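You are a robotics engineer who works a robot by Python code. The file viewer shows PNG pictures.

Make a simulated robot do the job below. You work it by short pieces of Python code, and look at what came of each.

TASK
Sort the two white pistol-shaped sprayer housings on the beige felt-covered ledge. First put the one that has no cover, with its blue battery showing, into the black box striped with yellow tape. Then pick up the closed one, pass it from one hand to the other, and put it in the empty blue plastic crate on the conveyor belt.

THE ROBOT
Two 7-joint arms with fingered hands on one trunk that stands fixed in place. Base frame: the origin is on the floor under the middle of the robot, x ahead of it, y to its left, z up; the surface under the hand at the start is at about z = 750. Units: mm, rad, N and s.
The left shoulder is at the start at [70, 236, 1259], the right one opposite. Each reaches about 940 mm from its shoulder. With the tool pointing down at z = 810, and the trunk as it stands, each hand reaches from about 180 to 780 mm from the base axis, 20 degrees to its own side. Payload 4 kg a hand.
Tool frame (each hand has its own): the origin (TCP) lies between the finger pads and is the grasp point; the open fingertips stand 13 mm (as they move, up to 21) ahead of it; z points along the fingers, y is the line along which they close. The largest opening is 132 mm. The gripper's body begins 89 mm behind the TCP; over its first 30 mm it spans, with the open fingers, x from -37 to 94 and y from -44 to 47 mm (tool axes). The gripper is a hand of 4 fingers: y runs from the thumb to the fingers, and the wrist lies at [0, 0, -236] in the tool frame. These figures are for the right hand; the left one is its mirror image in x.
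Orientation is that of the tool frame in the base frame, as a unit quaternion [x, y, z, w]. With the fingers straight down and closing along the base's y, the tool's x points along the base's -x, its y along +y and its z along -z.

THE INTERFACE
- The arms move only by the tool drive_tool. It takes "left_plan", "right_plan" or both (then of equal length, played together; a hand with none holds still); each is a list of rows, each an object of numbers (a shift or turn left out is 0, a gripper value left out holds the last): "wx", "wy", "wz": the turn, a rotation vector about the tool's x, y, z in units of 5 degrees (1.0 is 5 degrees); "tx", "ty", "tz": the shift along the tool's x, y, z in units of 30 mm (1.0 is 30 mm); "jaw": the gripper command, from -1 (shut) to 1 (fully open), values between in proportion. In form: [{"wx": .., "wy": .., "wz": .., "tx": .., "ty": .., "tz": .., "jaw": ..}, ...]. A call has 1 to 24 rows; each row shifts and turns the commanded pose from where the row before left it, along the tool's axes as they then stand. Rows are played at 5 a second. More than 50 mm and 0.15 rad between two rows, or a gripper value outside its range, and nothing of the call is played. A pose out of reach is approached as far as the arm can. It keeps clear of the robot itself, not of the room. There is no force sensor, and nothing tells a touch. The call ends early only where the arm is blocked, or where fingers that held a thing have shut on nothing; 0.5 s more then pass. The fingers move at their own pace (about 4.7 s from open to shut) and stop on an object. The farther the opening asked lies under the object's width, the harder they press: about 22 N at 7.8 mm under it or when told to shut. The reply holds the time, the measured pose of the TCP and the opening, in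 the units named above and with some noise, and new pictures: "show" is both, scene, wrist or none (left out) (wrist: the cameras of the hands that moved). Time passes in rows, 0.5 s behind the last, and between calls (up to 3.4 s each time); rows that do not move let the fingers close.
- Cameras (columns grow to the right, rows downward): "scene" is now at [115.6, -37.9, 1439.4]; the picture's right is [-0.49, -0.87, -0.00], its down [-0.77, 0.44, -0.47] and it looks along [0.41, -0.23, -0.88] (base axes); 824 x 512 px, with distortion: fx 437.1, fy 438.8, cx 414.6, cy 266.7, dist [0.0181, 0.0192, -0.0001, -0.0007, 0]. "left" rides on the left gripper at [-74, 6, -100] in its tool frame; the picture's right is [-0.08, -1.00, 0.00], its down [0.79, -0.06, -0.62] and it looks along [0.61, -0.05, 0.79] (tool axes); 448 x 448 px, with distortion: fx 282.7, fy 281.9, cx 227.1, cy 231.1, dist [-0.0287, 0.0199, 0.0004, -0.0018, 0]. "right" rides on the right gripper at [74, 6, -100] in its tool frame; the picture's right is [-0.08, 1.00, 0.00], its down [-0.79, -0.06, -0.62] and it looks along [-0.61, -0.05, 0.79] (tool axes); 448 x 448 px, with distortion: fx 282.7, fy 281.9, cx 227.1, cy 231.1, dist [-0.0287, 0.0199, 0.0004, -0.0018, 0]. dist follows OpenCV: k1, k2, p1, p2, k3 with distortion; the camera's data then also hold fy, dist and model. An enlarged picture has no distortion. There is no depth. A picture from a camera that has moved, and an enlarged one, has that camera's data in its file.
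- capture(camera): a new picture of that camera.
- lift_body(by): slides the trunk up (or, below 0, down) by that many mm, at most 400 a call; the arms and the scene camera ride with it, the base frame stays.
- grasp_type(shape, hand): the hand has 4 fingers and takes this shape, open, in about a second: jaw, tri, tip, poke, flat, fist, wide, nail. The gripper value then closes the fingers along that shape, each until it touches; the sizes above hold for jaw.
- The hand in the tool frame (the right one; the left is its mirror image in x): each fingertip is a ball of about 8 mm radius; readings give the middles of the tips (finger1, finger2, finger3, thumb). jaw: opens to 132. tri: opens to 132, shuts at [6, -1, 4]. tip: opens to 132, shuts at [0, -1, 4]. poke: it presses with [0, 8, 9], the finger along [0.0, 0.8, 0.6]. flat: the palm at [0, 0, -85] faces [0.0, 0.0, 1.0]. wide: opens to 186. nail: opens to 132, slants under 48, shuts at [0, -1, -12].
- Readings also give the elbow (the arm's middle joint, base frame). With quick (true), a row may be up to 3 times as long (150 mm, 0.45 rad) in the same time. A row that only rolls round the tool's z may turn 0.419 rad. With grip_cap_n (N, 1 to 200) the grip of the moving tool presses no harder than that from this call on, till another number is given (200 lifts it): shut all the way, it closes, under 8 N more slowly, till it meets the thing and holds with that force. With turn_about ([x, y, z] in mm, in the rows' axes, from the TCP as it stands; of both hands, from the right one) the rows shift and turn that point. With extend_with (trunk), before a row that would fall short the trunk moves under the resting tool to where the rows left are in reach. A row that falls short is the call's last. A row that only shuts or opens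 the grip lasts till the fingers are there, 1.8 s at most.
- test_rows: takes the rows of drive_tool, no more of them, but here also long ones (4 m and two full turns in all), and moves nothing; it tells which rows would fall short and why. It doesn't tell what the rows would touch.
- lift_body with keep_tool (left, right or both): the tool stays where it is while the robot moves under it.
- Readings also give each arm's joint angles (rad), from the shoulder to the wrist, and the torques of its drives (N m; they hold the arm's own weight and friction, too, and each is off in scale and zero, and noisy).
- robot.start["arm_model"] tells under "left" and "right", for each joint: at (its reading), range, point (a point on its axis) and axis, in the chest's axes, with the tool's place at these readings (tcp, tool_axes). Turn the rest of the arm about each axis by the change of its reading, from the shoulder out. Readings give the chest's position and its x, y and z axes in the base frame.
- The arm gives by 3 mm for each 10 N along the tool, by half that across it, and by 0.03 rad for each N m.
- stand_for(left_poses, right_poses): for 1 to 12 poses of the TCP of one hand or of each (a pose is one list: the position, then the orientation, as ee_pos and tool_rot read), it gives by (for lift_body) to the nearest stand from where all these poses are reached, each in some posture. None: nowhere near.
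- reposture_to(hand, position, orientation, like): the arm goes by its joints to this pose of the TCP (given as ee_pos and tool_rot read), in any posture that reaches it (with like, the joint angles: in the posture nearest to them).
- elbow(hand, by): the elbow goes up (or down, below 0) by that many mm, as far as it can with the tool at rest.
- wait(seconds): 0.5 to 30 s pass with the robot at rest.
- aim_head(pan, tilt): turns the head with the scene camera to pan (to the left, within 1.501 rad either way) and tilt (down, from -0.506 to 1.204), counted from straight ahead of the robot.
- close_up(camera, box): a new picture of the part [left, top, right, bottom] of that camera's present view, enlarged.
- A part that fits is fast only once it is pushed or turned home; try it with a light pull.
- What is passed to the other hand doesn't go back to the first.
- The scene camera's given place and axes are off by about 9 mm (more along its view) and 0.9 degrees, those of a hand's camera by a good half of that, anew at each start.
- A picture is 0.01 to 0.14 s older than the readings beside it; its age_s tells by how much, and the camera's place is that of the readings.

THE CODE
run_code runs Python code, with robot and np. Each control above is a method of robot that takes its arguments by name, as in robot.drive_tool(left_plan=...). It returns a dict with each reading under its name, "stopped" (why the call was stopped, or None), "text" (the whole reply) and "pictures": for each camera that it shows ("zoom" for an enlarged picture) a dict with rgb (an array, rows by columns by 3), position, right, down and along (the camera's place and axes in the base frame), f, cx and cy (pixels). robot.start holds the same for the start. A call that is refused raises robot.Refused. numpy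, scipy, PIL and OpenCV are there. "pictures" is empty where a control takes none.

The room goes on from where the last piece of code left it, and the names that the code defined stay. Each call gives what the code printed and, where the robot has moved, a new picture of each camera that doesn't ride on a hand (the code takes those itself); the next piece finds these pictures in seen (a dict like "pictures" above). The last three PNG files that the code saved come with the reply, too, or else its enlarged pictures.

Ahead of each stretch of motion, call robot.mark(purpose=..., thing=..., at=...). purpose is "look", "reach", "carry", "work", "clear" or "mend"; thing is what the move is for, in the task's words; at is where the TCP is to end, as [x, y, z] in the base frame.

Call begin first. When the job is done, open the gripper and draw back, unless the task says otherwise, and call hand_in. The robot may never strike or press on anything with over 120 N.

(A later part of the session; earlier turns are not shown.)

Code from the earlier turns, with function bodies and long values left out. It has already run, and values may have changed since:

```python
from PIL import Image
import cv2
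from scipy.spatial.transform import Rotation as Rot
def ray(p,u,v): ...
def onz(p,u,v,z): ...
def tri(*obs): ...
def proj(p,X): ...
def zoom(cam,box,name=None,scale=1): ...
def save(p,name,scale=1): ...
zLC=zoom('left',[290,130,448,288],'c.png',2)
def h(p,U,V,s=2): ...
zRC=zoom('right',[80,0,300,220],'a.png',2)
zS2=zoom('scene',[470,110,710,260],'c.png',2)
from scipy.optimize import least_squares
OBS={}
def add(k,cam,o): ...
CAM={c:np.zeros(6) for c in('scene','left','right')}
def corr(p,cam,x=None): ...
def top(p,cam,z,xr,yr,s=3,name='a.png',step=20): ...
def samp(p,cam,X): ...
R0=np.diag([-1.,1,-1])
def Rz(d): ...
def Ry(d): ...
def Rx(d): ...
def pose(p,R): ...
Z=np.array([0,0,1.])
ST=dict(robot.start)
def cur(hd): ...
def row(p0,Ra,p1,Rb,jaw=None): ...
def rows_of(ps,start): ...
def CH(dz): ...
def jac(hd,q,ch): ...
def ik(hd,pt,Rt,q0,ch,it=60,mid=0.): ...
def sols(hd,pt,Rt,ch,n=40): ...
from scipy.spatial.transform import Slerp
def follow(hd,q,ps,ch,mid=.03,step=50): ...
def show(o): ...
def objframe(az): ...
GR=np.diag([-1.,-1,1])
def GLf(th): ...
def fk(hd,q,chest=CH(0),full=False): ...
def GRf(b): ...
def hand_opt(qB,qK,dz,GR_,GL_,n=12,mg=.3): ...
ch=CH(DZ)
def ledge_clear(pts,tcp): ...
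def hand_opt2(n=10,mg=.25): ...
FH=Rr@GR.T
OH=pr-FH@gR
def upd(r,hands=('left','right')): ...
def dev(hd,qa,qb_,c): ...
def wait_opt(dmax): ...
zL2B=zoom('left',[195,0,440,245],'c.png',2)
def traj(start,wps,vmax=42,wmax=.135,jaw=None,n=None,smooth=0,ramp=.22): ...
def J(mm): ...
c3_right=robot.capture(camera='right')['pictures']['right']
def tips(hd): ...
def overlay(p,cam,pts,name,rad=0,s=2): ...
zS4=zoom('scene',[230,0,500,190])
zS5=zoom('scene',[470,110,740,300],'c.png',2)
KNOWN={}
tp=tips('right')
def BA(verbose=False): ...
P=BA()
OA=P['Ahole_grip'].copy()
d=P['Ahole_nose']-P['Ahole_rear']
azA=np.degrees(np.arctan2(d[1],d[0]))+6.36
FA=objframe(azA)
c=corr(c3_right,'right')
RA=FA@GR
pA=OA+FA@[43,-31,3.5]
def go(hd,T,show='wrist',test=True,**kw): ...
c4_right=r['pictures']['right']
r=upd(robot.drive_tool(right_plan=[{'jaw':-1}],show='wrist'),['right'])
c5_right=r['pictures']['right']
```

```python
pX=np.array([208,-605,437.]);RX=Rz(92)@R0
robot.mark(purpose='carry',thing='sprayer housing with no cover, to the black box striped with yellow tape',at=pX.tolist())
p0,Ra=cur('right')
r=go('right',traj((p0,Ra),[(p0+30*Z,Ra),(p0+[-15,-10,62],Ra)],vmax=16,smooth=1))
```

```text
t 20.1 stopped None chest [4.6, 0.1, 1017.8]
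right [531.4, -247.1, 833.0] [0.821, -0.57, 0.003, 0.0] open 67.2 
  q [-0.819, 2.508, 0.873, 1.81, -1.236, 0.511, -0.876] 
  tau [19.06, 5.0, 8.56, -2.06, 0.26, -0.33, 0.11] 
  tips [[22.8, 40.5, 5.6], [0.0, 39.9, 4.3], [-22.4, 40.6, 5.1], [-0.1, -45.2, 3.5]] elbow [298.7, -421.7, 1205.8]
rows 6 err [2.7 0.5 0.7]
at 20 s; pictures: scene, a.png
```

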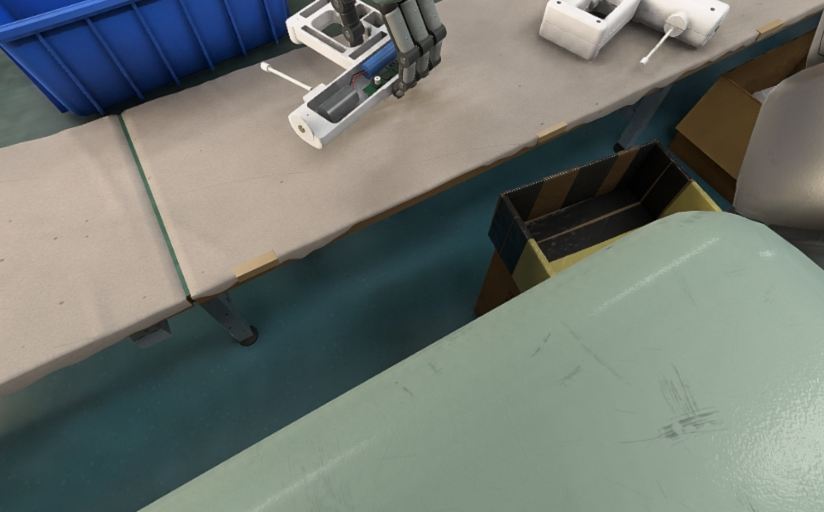

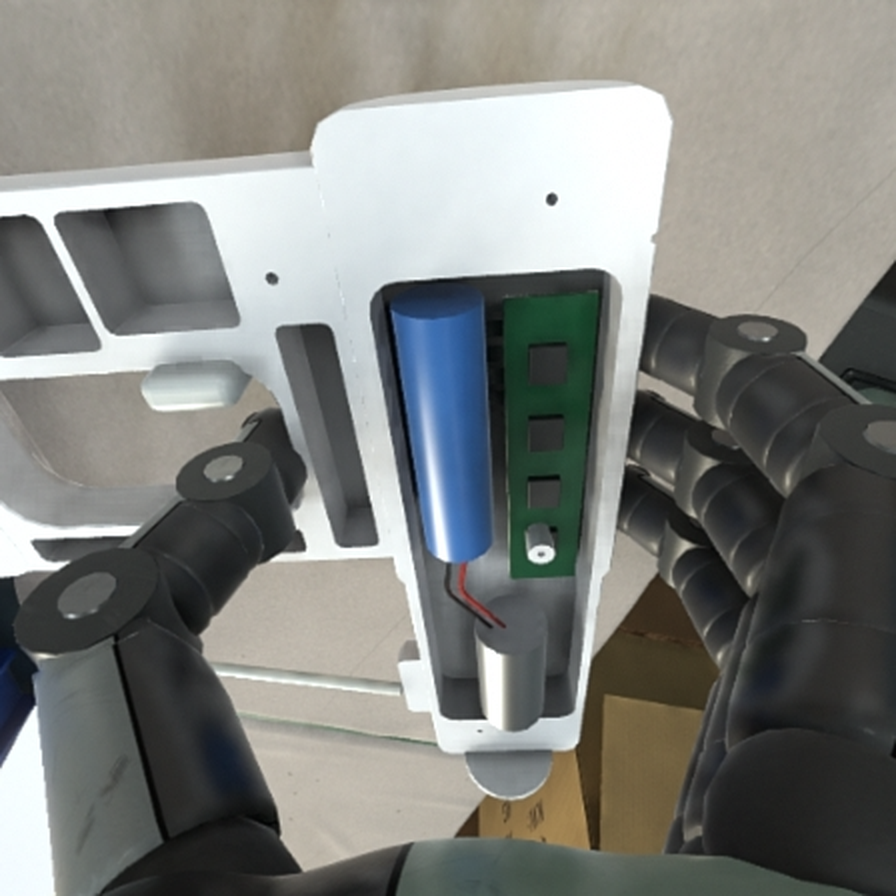

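```python
RX=Rz(84)@R0;p0,Ra=cur('right')
pX=np.array([208,-605,437.])
wps=[(np.array([380,-380,836.]),Rz(98)@R0),(np.array([235,-545,825.]),Rz(87)@R0),(np.array([208,-600,760.]),RX),(np.array([208,-605,600.]),RX)]
T=traj((p0,Ra),wps,vmax=40,smooth=1);print([t[0].round().tolist() for t in T])
r=go('right',T);c6_right=r['pictures']['right']
```

```text
[[528.0, -250.0, 833.0], [519.0, -257.0, 834.0], [503.0, -270.0, 834.0], [481.0, -288.0, 835.0], [453.0, -312.0, 836.0], [424.0, -338.0, 836.0], [396.0, -364.0, 836.0], [368.0, -392.0, 836.0], [339.0, -421.0, 835.0], [310.0, -452.0, 834.0], [282.0, -482.0, 832.0], [258.0, -512.0, 829.0], [238.0, -540.0, 826.0], [222.0, -569.0, 811.0], [210.0, -595.0, 777.0], [208.0, -601.0, 743.0], [208.0, -603.0, 707.0], [208.0, -604.0, 671.0], [208.0, -605.0, 641.0], [208.0, -605.0, 619.0], [208.0, -605.0, 605.0], [208.0, -605.0, 600.0]]
t 25.4 stopped None chest [2.5, -1.0, 1018.9]
right [207.4, -603.6, 600.9] [-0.667, 0.745, 0.003, 0.001] open 67.2 
  q [0.618, 1.997, -1.401, 1.976, -0.771, 0.063, -1.422] 
  tau [2.53, 17.38, 7.18, 1.55, 0.25, -0.47, 0.11] 
  tips [[22.8, 40.5, 5.6], [0.0, 39.9, 4.3], [-22.4, 40.6, 5.1], [-0.1, -45.2, 3.5]] elbow [9.5, -563.4, 1115.0]
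rows 22 err [-0.6  1.4  0.9]
at 25 s; pictures: scene, a.png
```

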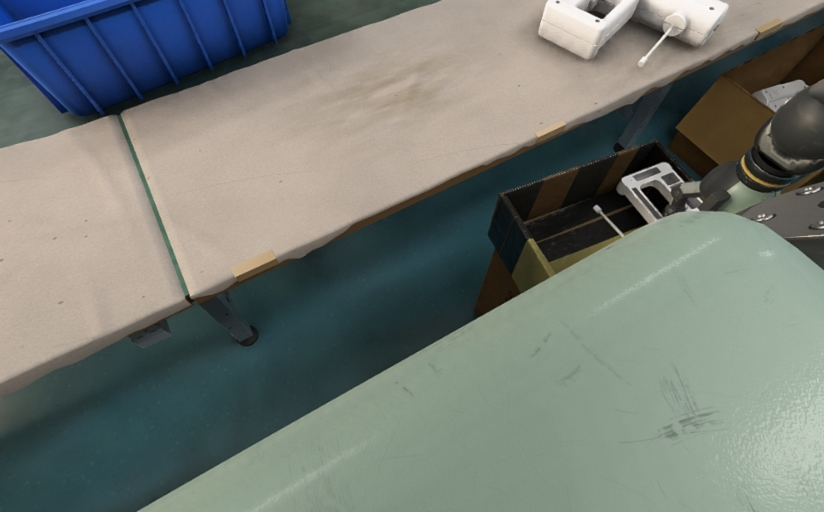

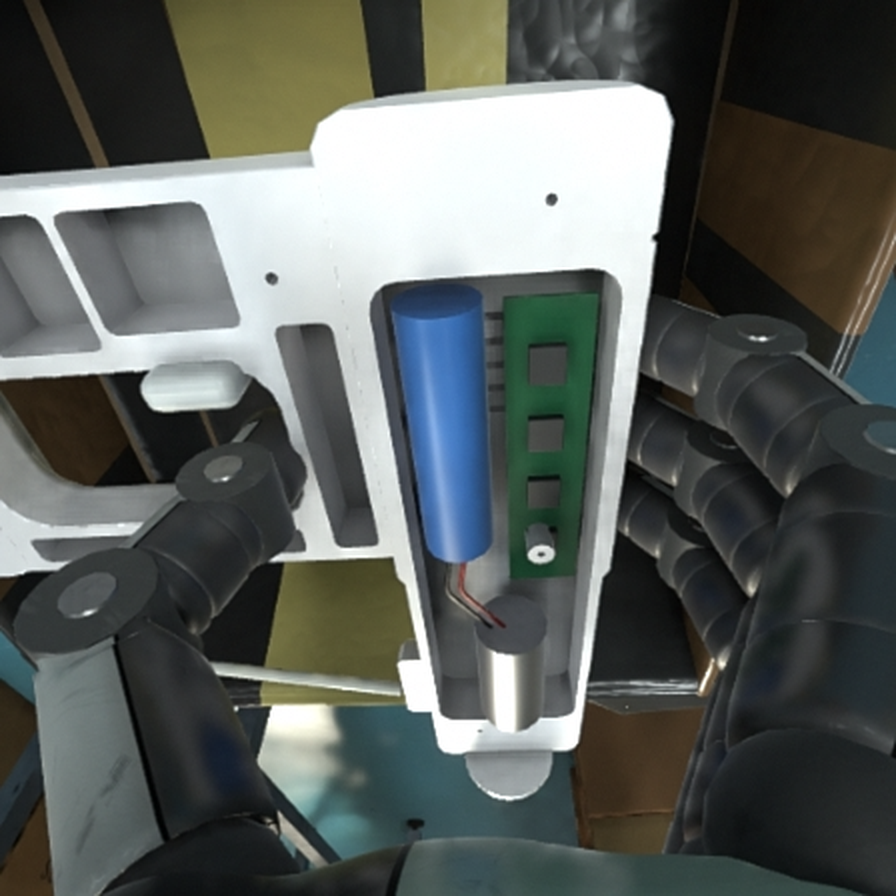

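```python
def plane(p,cam,a,b):
    c=corr(p,cam);o,d1=ray(*h(c,*a));_,d2=ray(*h(c,*b));return o,np.cross(d1,d2)
def hit(p,cam,a,pl):
    o,d=ray(*h(corr(p,cam),*a));return o+d*((pl[0]-o)@pl[1])/(d@pl[1])
for pl_ in (plane(zS5,'scene',(470,712),(1016,501)),plane(zRC,'right',(181,168),(672,191))):
    print([hit(c6_right,'right',a,pl_) for a in((42,10),(100,160))])
for pl_ in (plane(zS5,'scene',(533,820),(980,646)),plane(zRC,'right',(165,57),(680,87))):
    print([hit(c6_right,'right',a,pl_) for a in((171,10),(207,150))])
print([hit(c6_right,'right',a,plane(zLC,'left',(215,419),(480,466))) for a in((733,10),(690,240))])
print([hit(c6_right,'right',a,plane(zL2B,'left',(728,511),(773,690))) for a in((733,10),(690,240))])
print([onz(*h(corr(c6_right,'right'),*a),547) for a in((703,695),(600,690),(270,703),(860,340),(893,260))])
```

```text
[array([ 356.2, -713.8,  419.7]), array([ 357.5, -662.3,  431.2])]
[array([ 357.9, -714.2,  416.8]), array([ 363.7, -661.6,  420.9])]
[array([ 302.9, -704.3,  427.6]), array([ 293.1, -660.4,  470. ])]
[array([ 308.3, -705.6,  413.6]), array([ 314.4, -656.3,  419.6])]
[array([  93.7, -665.5,  438.5]), array([ 102.4, -581.5,  434.1])]
[array([  88.2, -664.7,  423.7]), array([ 102.6, -581.7,  434.7])]
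[array([ 116.9, -379.4,  547. ]), array([ 170.7, -394.3,  547. ]), array([ 347.4, -411.2,  547. ]), array([  86.9, -582.5,  547. ]), array([  84. , -606.7,  547. ])]
at 25 s; pictures: none, as the robot has not moved
```

```python
p0,Ra=cur('right')
r=go('right',traj((p0,Ra),[(np.array([208,-604,464.]),Ra)],vmax=26));c7_right=r['pictures']['right']
def bright(p,name,s=2,g=.55):
    im=((p['rgb']/255.)**g*255).astype(np.uint8);Image.fromarray(cv2.resize(im,None,fx=s,fy=s,interpolation=cv2.INTER_CUBIC)).save(name)
bright(c7_right,'a.png');bright(c6_right,'b.png')
zS6=zoom('scene',[470,110,740,300]);bright(zS6,'c.png')
```

```text
t 27.2 stopped None chest [2.6, -1.1, 1018.9]
right [209.2, -605.3, 463.2] [-0.668, 0.744, 0.004, 0.001] open 67.2 
  q [0.511, 1.674, -1.559, 1.698, -0.524, -0.016, -1.449] 
  tau [3.99, 19.87, 4.96, 2.39, 0.46, -0.46, 0.05] 
  tips [[22.8, 40.5, 5.6], [0.0, 39.9, 4.3], [-22.4, 40.6, 5.1], [-0.1, -45.2, 3.5]] elbow [65.5, -583.0, 1024.0]
rows 7 err [ 1.2 -1.3 -0.8]
at 27 s; pictures: scene, a.png, b.png, c.png
```

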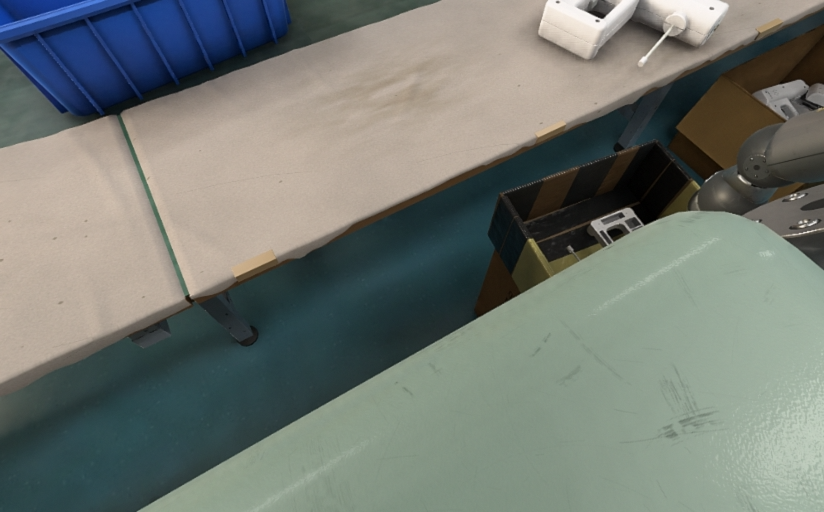

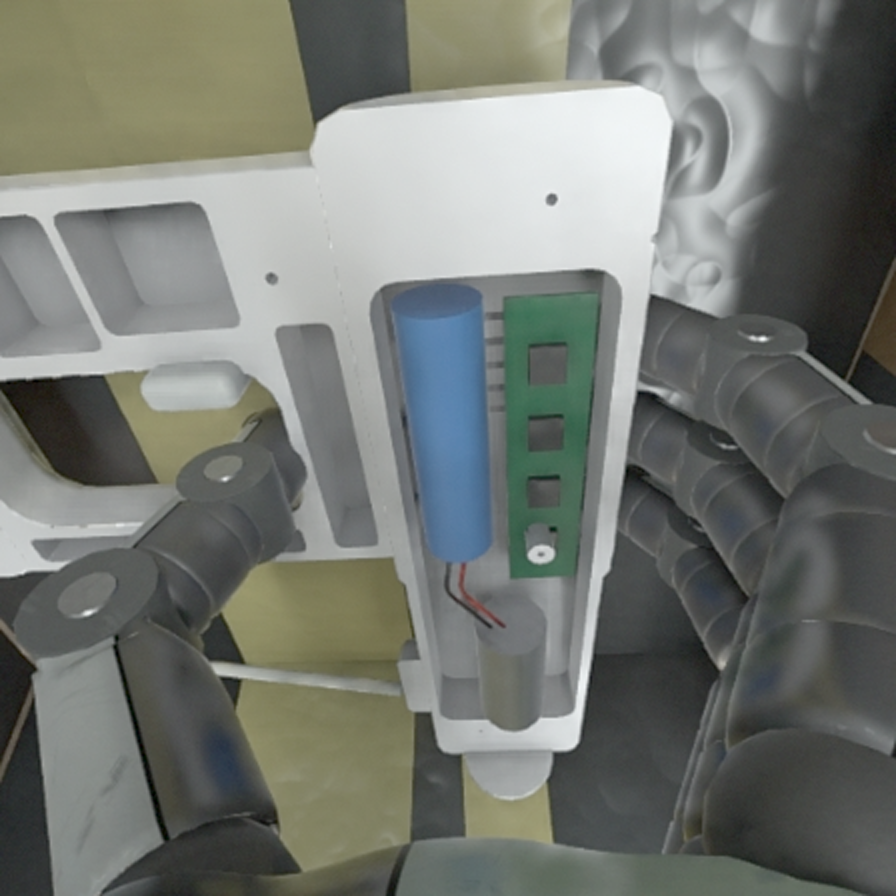

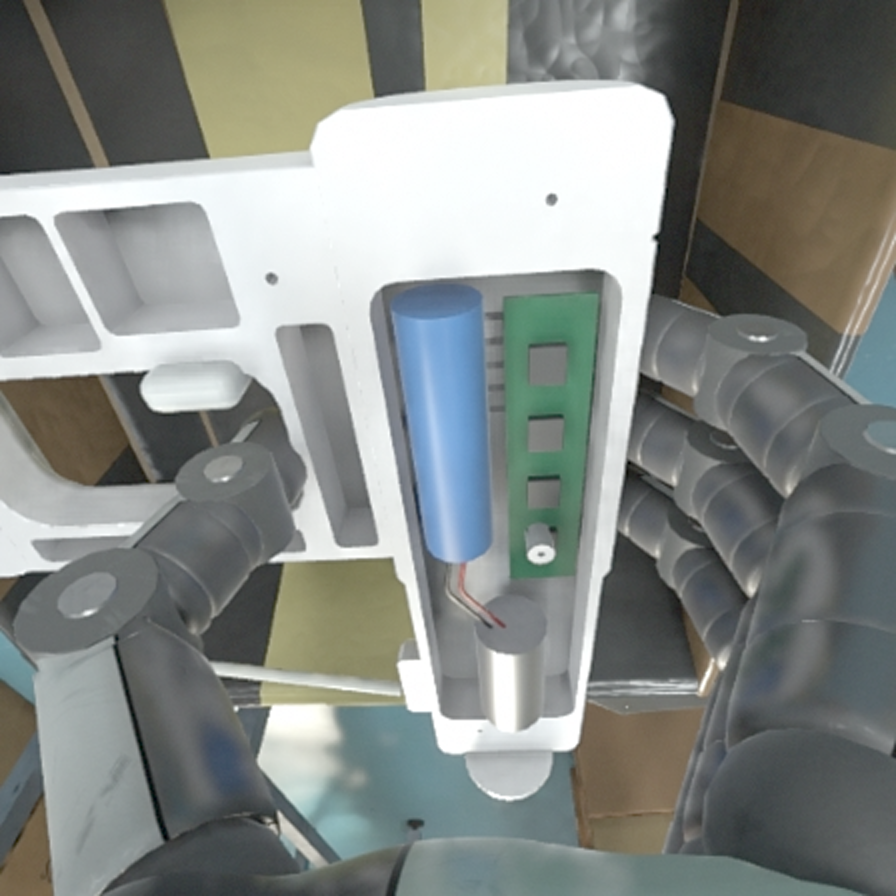

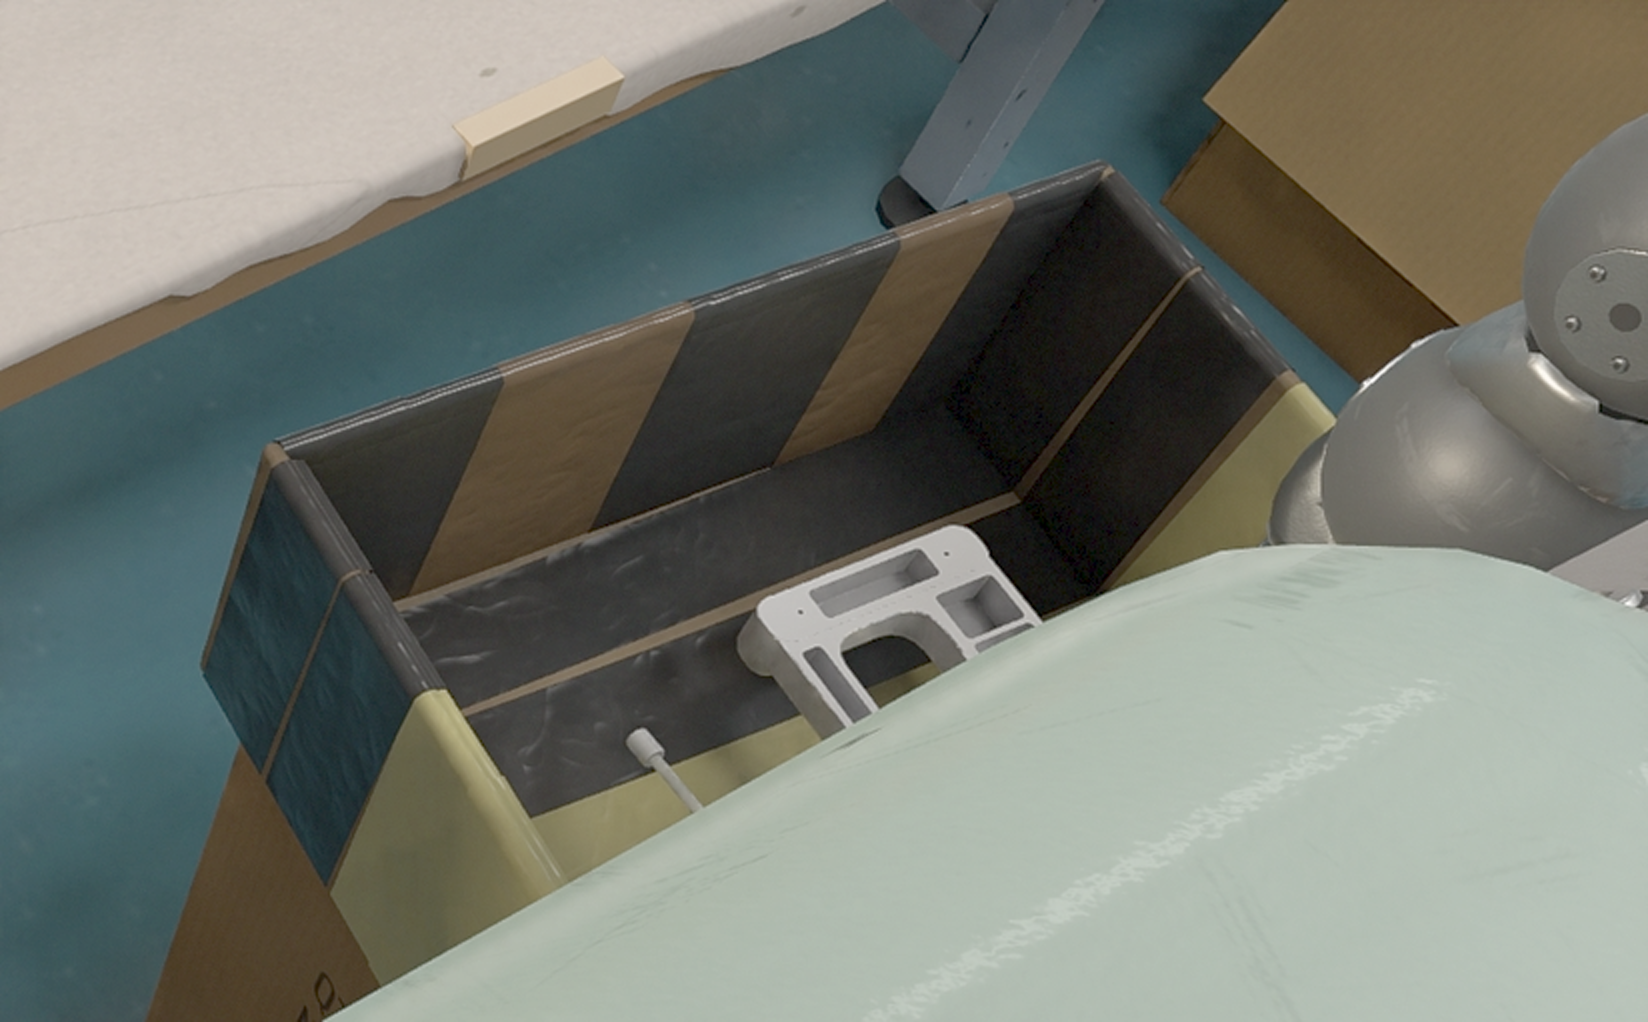

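```python
print([hit(c7_right,'right',a,plane(c6_right,'right',(168,0),(210,157))) for a in((106,378),(158,482),(225,615),(243,660))])
print([hit(c7_right,'right',a,plane(c6_right,'right',(734,0),(685,275))) for a in((893,265),(850,377))])
print(tri(h(corr(c6_right,'right'),686,279),h(corr(c7_right,'right'),864,348)))
for z in (412,416,420,424,428):
    a=corr(c6_right,'right');b=corr(c7_right,'right');ax=Rz(-8)[:,0]
    print(z,np.array([onz(*h(a,*u),z)@ax for u in((200,120),(366,45),(424,45),(508,45),(700,190))]),np.array([onz(*h(b,*u),z)@ax for u in((132,430),(300,55),(408,45),(569,45),(871,322))]))
```

```text
[array([ 324.4, -615.4,  409.7]), array([ 333.7, -568.6,  405.1]), array([ 352.2, -476.1,  395.7]), array([ 355.8, -443.2,  399.8])]
[array([  91.8, -612.8,  416.9]), array([  96.3, -580.2,  419.1])]
(array([  84.6, -560.9,  397.1]), [15.1, 15.1])
412 [405.1 326.3 302.  266.7 173.9] [404.9 326.1 301.6 265.8 171.6]
416 [403.5 325.8 301.7 267.  175.4] [401.9 325.1 301.3 266.4 174.7]
420 [401.9 325.2 301.5 267.2 176.9] [399.  324.2 301.  267.  177.7]
424 [400.3 324.7 301.3 267.5 178.5] [396.  323.3 300.7 267.7 180.8]
428 [398.6 324.1 301.1 267.8 180. ] [393.1 322.4 300.4 268.3 183.8]
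at 27 s; pictures: none, as the robot has not moved
```

```python
p0,Ra=cur('right')
r=go('right',traj((p0,Ra),[(p0-27.5*Z,Ra)],vmax=9));bright(r['pictures']['right'],'a.png')
```

```text
t 28.4 stopped None chest [2.5, -0.6, 1019.0]
right [209.5, -606.3, 437.6] [-0.668, 0.744, 0.002, 0.001] open 67.2 
  q [0.487, 1.611, -1.576, 1.635, -0.478, -0.017, -1.45] 
  tau [3.55, 18.17, 3.77, 1.52, 0.28, -0.56, 0.04] 
  tips [[22.8, 40.5, 5.6], [0.0, 39.9, 4.3], [-22.4, 40.6, 5.1], [-0.1, -45.2, 3.5]] elbow [79.6, -585.5, 1003.2]
rows 4 err [ 0.3 -1.   1.9]
at 28 s; pictures: scene, a.png
```

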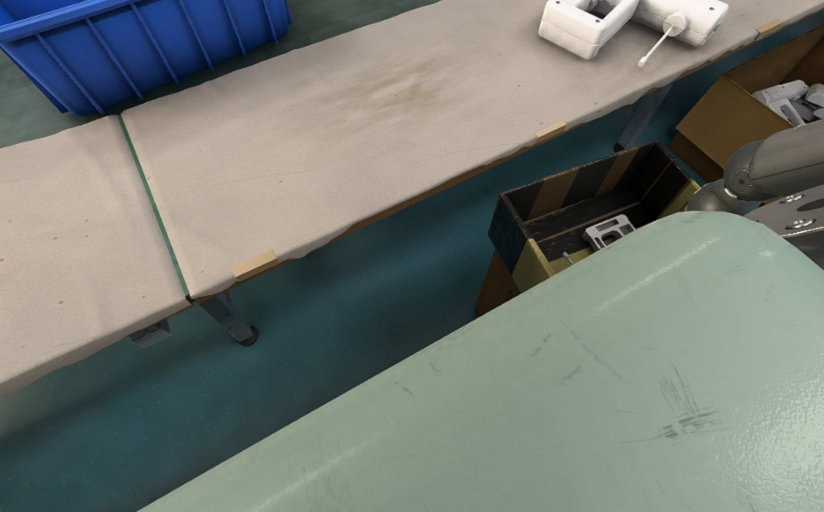

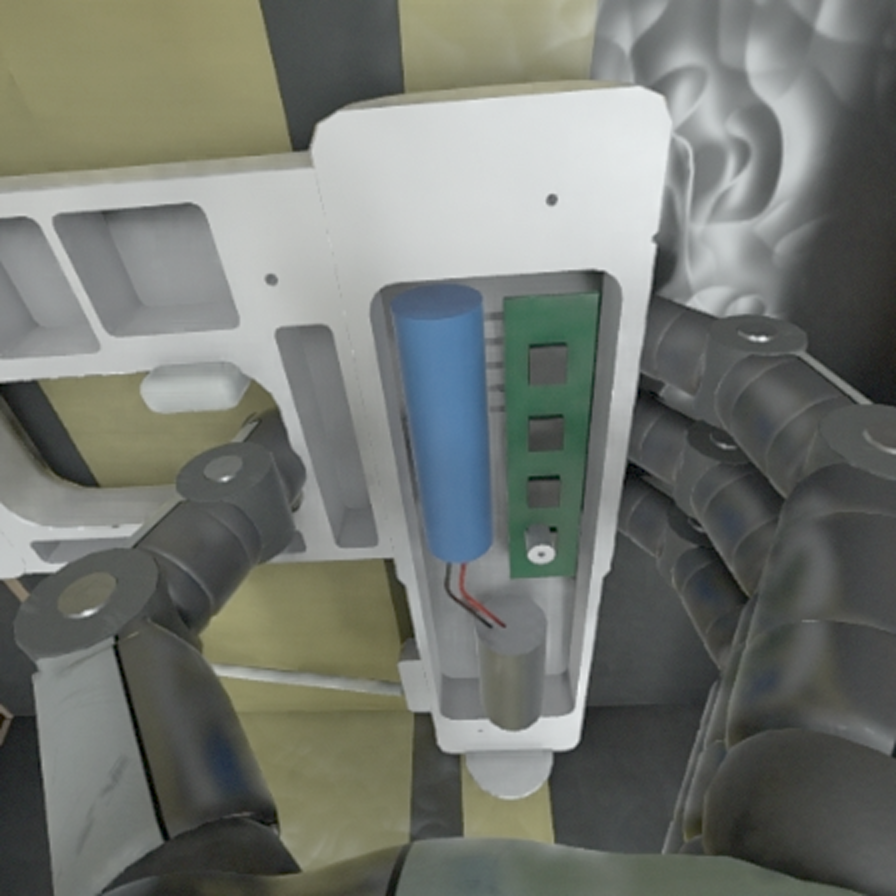

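```python
p0,Ra=cur('right')
robot.mark(purpose='clear',thing='sprayer housing with no cover',at=[220,-610,680])
r=upd(robot.drive_tool(right_plan=[{'jaw':J(97)}]),['right'])
if ST['right_opening']>90:
    p0,Ra=cur('right')
    r=go('right',traj((p0,Ra),[(p0+50*Z,Ra),(np.array([220,-610,680.]),Rz(118)@R0)],vmax=42,smooth=1));bright(r['pictures']['right'],'a.png')
```

```text
t 30.1 stopped None chest [2.6, -0.9, 1018.9]
right [208.9, -604.9, 435.9] [-0.667, 0.745, 0.002, 0.002] open 93.8 
  q [0.485, 1.607, -1.578, 1.634, -0.478, -0.016, -1.45] 
  tau [4.37, 18.56, 3.99, 1.72, 0.25, -0.4, -0.04] 
  tips [[23.3, 55.9, 5.7], [0.3, 56.0, 4.4], [-23.6, 56.2, 4.9], [0.1, -58.2, 4.5]] elbow [79.8, -584.2, 1001.1]
t 32.1 stopped None chest [2.4, -0.7, 1019.1]
right [219.1, -609.2, 677.8] [0.858, -0.514, 0.001, 0.004] open 93.8 
  q [0.613, 2.122, -1.206, 2.039, -0.927, 0.173, -1.99] 
  tau [2.22, 16.67, 7.29, 0.55, 0.17, -0.32, 0.11] 
  tips [[23.3, 55.9, 5.7], [0.3, 56.0, 4.4], [-23.6, 56.2, 4.9], [0.1, -58.2, 4.5]] elbow [-10.7, -548.0, 1155.8]
rows 8 err [-0.9  0.8 -2.2]
at 32 s; pictures: scene, a.png
```

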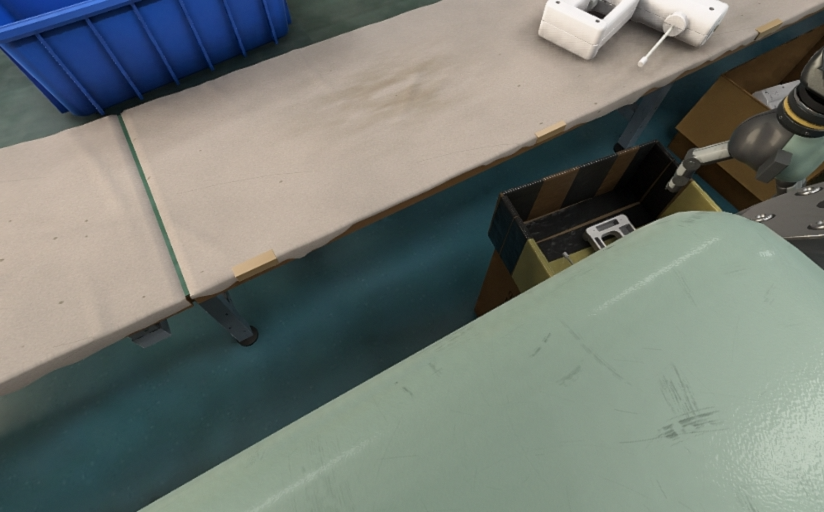

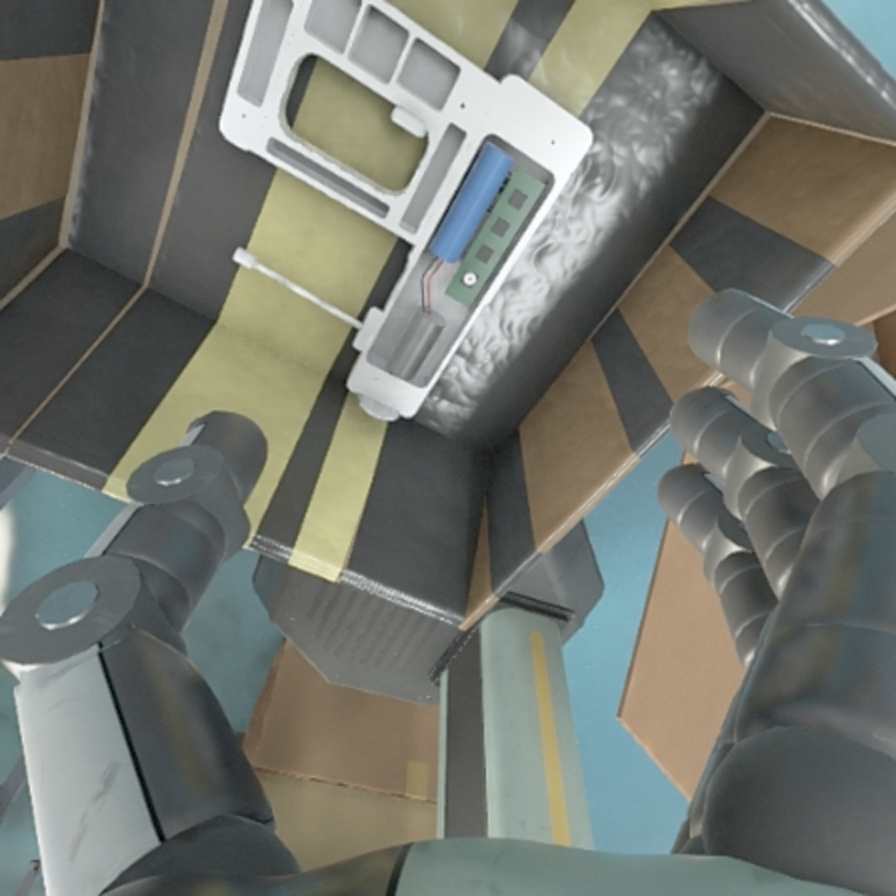

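```python
P=BA()
OB=P['Bgrip'].copy();OB[2]=(np.mean([P[k][2] for k in('Bnose','Bmid','Brear','Bfoot_r','Bfoot_f')])+748.5)/2
d=P['Bnose']-P['Brear'];azB=np.degrees(np.arctan2(d[1],d[0]))%360+6.36;FB=objframe(azB);print(OB,azB)
gR=np.array([43,-31,-3.]);pB=OB+FB@gR;RB=FB@GR
robot.mark(purpose='reach',thing='closed sprayer housing',at=pB.tolist())
wps=[(np.array([270,-622,805.]),Rz(146)@R0),(np.array([390,-645,852.]),Rz(172)@R0),(pB+68*Z,RB)]
T=traj(cur('right'),wps,smooth=1,jaw=J(100));print([t[0].round().tolist() for t in T])
r=go('right',T);c8_right=r['pictures']['right']
```

```text
scene [-0.09, 0.8, 0.25] [ 7.6  5.4 12.8]
left [-0.26, -0.2, 0.49] [-1.5 -0.8 -1.3]
right [0.29, -0.5, -0.49] [-0.7  0.3 -6. ]
ztable 748.1901582712079 cost 39.764555327788585 [('Ahole_nose', np.float64(1.4)), ('Kin3', np.float64(1.3)), ('Cr2', np.float64(1.3))]
[ 581.3 -635.9  774.8] 198.822327392044
[[220.0, -610.0, 685.0], [223.0, -611.0, 707.0], [232.0, -613.0, 740.0], [248.0, -617.0, 775.0], [267.0, -621.0, 802.0], [292.0, -627.0, 822.0], [329.0, -633.0, 839.0], [369.0, -641.0, 850.0], [408.0, -649.0, 852.0], [447.0, -657.0, 852.0], [488.0, -665.0, 850.0], [523.0, -673.0, 848.0], [544.0, -678.0, 847.0], [551.0, -679.0, 846.0]]
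t 35.5 stopped None chest [4.6, 0.3, 1019.3]
right [552.0, -680.4, 848.3] [0.987, 0.163, 0.001, -0.003] open 99.8 
  q [-0.848, 2.498, -0.276, 0.901, -0.492, 1.197, -3.033] 
  tau [18.54, 11.62, 1.33, -5.19, 0.24, -0.48, 0.01] 
  tips [[22.6, 58.2, 4.1], [0.2, 57.7, 5.2], [-23.1, 58.6, 4.6], [0.1, -59.4, 3.8]] elbow [295.5, -450.4, 1175.9]
rows 14 err [ 1.4 -1.3  2.5]
at 35 s; pictures: scene, a.png
```

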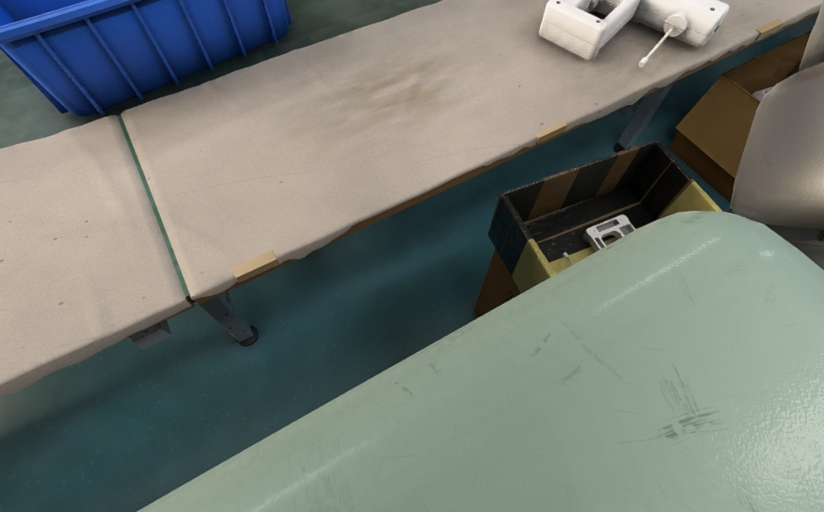

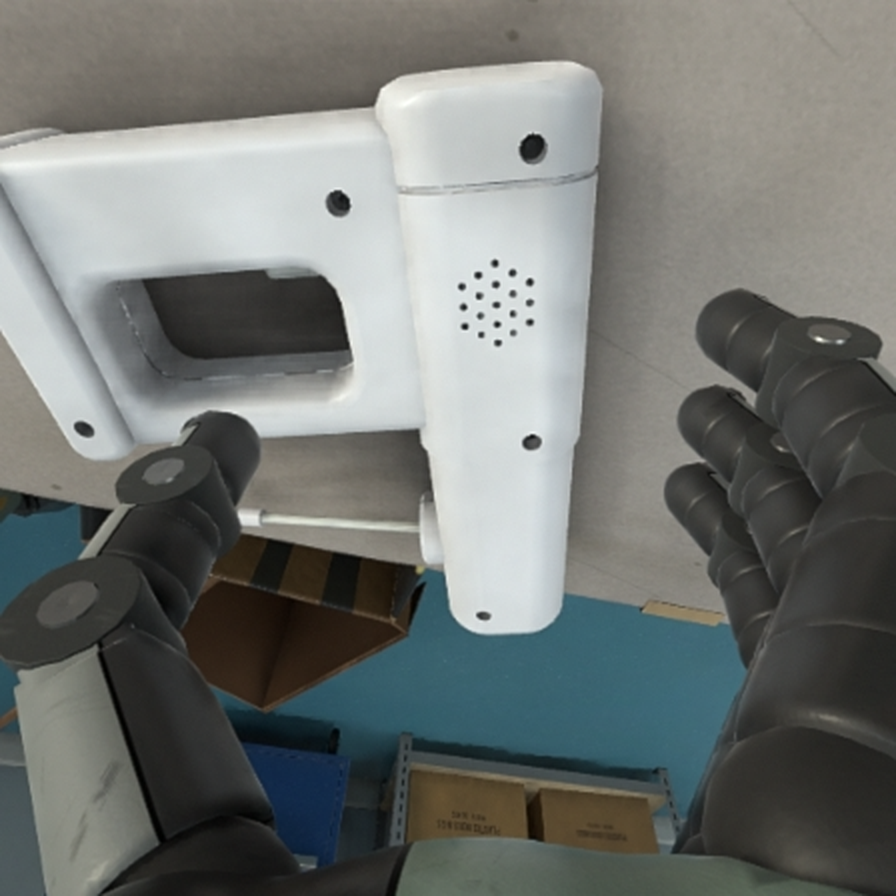

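```python
for k,a in {'Bnose':(483.5,615.5),'Bmid':(532,442),'Brear':(533,148),'Bgrip':(338,203),'Bfoot_f':(84,429)}.items(): add(k,'right',h(c8_right,*a))
P=BA()
OB=P['Bgrip'].copy();OB[2]=(np.mean([P[k][2] for k in('Bnose','Bmid','Brear','Bfoot_r','Bfoot_f')])+748.5)/2
d=P['Bnose']-P['Brear'];azB=np.degrees(np.arctan2(d[1],d[0]))%360+6.36;FB=objframe(azB);print(OB,azB)
BM={k:FB.T@(P[k]-OB) for k in P if k[0]=='B'};print(BM)
c=corr(c8_right,'right')
for nm,a in dict(trig=(285,278),front=(260,375),holetop=(350,330),bartop=(590,300)).items(): print(nm,FB.T@(onz(*h(c,*a),OB[2])-OB))
print('tcp',FB.T@(cur('right')[0]-OB))
```

```text
scene [-0.13, 0.69, 0.09] [ 9.1  5.1 12.4]
left [-0.36, -0.18, 0.31] [-1.6 -1.1 -1.8]
right [0.26, -0.39, -0.64] [-1.   0.6 -5.7]
ztable 748.1331378621859 cost 41.480847741530056 [('Ahole_nose', np.float64(1.4)), ('Kin3', np.float64(1.3)), ('Cr2', np.float64(1.3))]
[ 583.1 -635.9  774.6] 198.86370016489283
{'Bnose': array([168. , -30.4, -25.5]), 'Bmid': array([ 76.1, -50.3, -26.4]), 'Brear': array([-10.1, -50.2, -26.1]), 'Bgrip': array([  0. ,   0. , -20.2]), 'Bfoot_r': array([ -3.7,  96.7, -26. ]), 'Bfoot_f': array([ 61.3,  96.6, -26.4]), 'Btip': array([138.4,  74.3,  11.3]), 'Btubebase': array([138.1,  -3.4,  -3. ])}
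trig [25. 26.  0.]
front [59.  44.1  0. ]
holetop [44.2  8.5  0. ]
bartop [ 39.1 -71.4   0. ]
tcp [ 43.8 -32.1 -73.7]
at 35 s; pictures: none, as the robot has not moved
```

```python
gR=np.array([43,-31.5,-3.]);pB=OB+FB@gR;RB=FB@GR
p0,Ra=cur('right')
r=go('right',traj((p0,Ra),[(pB+36*Z,RB),(pB+1*Z,RB)],vmax=16));c9_right=r['pictures']['right']
print('tcp',FB.T@(cur('right')[0]-OB))
```

```text
t 37.1 stopped None chest [5.0, 0.3, 1017.9]
right [550.6, -678.8, 777.2] [0.987, 0.162, -0.001, 0.002] open 99.8 
  q [-0.922, 2.473, -0.305, 0.981, -0.255, 1.068, -2.838] 
  tau [19.48, 11.51, 0.87, -5.51, 0.36, -0.39, 0.14] 
  tips [[22.6, 58.2, 4.1], [0.2, 57.7, 5.2], [-23.1, 58.6, 4.6], [0.1, -59.4, 3.8]] elbow [300.9, -459.6, 1156.7]
rows 6 err [-2.   0.8 -1.4]
tcp [ 44.6 -30.1  -2.6]
at 37 s; pictures: scene, a.png
```

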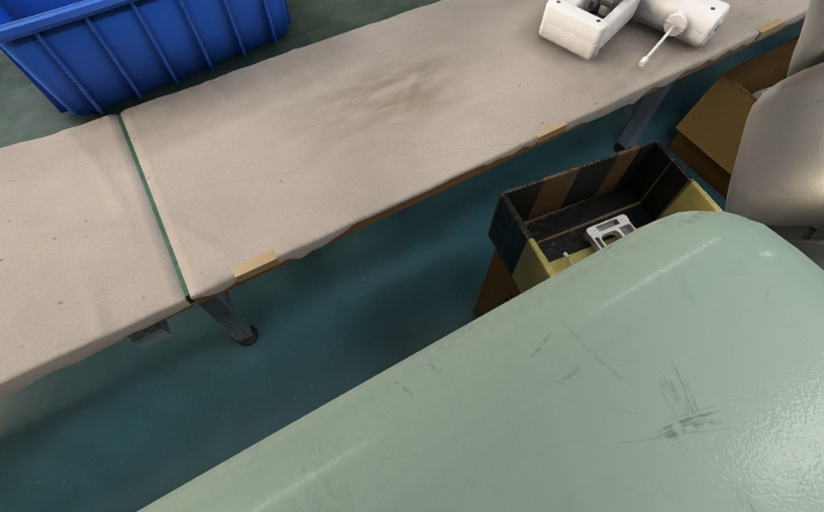

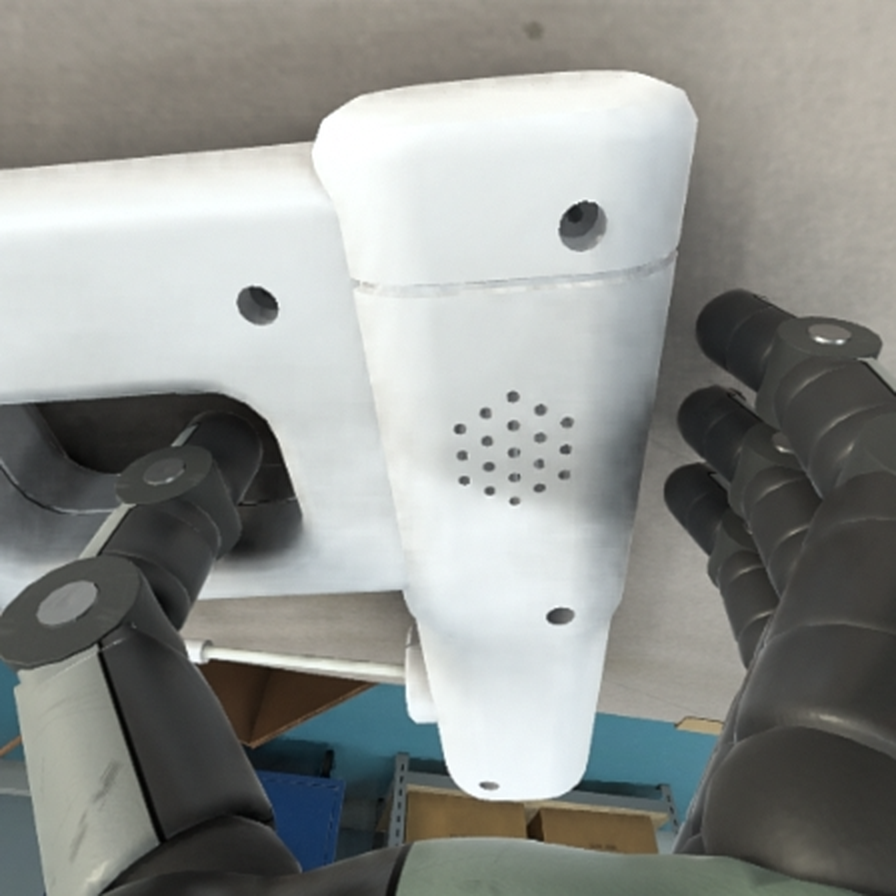

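```python
for k,a in {'Bnose':(489,785),'Bmid':(560,616),'Brear':(583,225.5),'Bgrip':(258,305)}.items(): add(k,'right',h(c9_right,*a))
r=upd(robot.drive_tool(right_plan=[{'jaw':-1}],show='wrist'),['right']);c10_right=r['pictures']['right'];save(c10_right,'a.png',2)
pRH=OH+FH@gR;RRH=FH@GR;print(pRH)
p0,Ra=cur('right');sl=Slerp([0,1],Rot.from_matrix([Ra,RRH]))
for via,fr in (([535,-560,890],.3),([520,-540,880],.4),([535,-480,920],.4),([520,-520,900],.55)):
    wps=[(p0+[-5,15,55],Ra),(np.array(via,float),sl(fr).as_matrix()),(pRH,RRH),(pRH-100*RRH[:,2],RRH)]
    print(via,fr);show(follow('right',ST['right_joint angles'],wps,ch,mid=.05))
    print(robot.test_rows(right_plan=rows_of(wps,cur('right')))['text'].split('\n')[0])
```

```text
t 39.8 stopped None chest [5.3, -0.1, 1017.9]
right [550.6, -678.9, 776.3] [0.987, 0.162, 0.0, 0.003] open 67.7 
  q [-0.915, 2.473, -0.307, 0.993, -0.255, 1.061, -2.84] 
  tau [19.79, 12.5, 0.8, -5.59, 0.2, -0.46, 0.0] 
  tips [[23.4, 40.6, 5.3], [0.5, 40.0, 4.9], [-22.9, 39.4, 4.4], [-0.1, -44.4, 4.1]] elbow [300.9, -459.0, 1158.4]
[ 513.3 -279.9 1006.9]
[535, -560, 890] 0.3
   [-0.8, 2.54, -0.38, 1.06, -0.23, 1.11, -2.8] [ 291.8 -442.7 1193.7] 0.03 0.0
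   [-0.74, 2.33, -0.15, 0.96, -0.06, 1.6, -2.49] [ 252.  -490.8 1174.6] 0.03 0.0
   [-1.12, 1.93, 0.44, 1.65, 1.44, 0.85, -0.94] [ 204.9 -556.  1054.2] 0.03 0.062
   [-1.12, 1.73, 0.47, 1.57, 1.44, 1.02, -0.83] [ 146.9 -576.  1026.5] 0.03 0.146
right hand would fall short: row 3, 4 (row 3: joint 1 at its end (1 is at the shoulder); short by 106.0 mm and 0.489 rad; another posture of the arm reaches the last pose; with extend_with the robot looks for a place from which the rows are in reach)
[520, -540, 880] 0.4
   [-0.8, 2.54, -0.38, 1.06, -0.23, 1.11, -2.8] [ 291.8 -442.7 1193.7] 0.03 0.0
   [-0.75, 2.2, -0.03, 0.98, -0.02, 1.66, -2.4] [ 232.3 -517.2 1148.2] 0.03 0.0
   [-1.12, 1.93, 0.44, 1.65, 1.44, 0.85, -0.94] [ 204.9 -556.  1054.2] 0.03 0.065
   [-1.12, 1.73, 0.47, 1.57, 1.44, 1.02, -0.83] [ 146.9 -576.  1026.5] 0.03 0.146
right hand would fall short: row 3, 4 (row 3: joint 1 at its end (1 is at the shoulder); short by 116.0 mm and 0.489 rad; another posture of the arm reaches the last pose; with extend_with the robot looks for a place from which the rows are in reach)
[535, -480, 920] 0.4
   [-0.8, 2.54, -0.38, 1.06, -0.23, 1.11, -2.8] [ 291.8 -442.7 1193.7] 0.03 0.0
   [-0.6, 2.26, -0.03, 1.16, -0.05, 1.58, -2.29] [ 220.5 -504.5 1184.7] 0.03 0.0
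   [-1.12, 1.93, 0.44, 1.65, 1.44, 0.85, -0.94] [ 204.9 -556.  1054.2] 0.03 0.044
   [-1.12, 1.73, 0.47, 1.57, 1.44, 1.02, -0.83] [ 146.9 -576.  1026.5] 0.03 0.146
right hand would fall short: row 3, 4 (row 3: joint 1 at its end (1 is at the shoulder); short by 87.0 mm and 0.471 rad; another posture of the arm reaches the last pose; with extend_with the robot looks for a place from which the rows are in reach)
[520, -520, 900] 0.55
   [-0.8, 2.54, -0.38, 1.06, -0.23, 1.11, -2.8] [ 291.8 -442.7 1193.7] 0.03 0.0
   [-0.93, 2.03, 0.34, 0.89, -0.03, 1.82, -2.25] [ 220.1 -541.7 1096.5] 0.03 0.0
   [-1.12, 2.03, 1.05, 1.17, -1.44, 1.98, -2.97] [ 238.9 -534.6 1084.8] 0.03 0.413
   [-1.12, 1.85, 0.99, 1.21, -1.44, 1.98, -2.97] [ 187.8 -562.1 1058.5] 0.03 0.413
right hand would fall short: row 3, 4 (row 3: joint 1, 7 at its end (1 is at the shoulder); short by 125.0 mm and 0.436 rad; another posture of the arm reaches the last pose; with extend_with the robot looks for a place from which the rows are in reach)
at 40 s; pictures: scene, a.png
```

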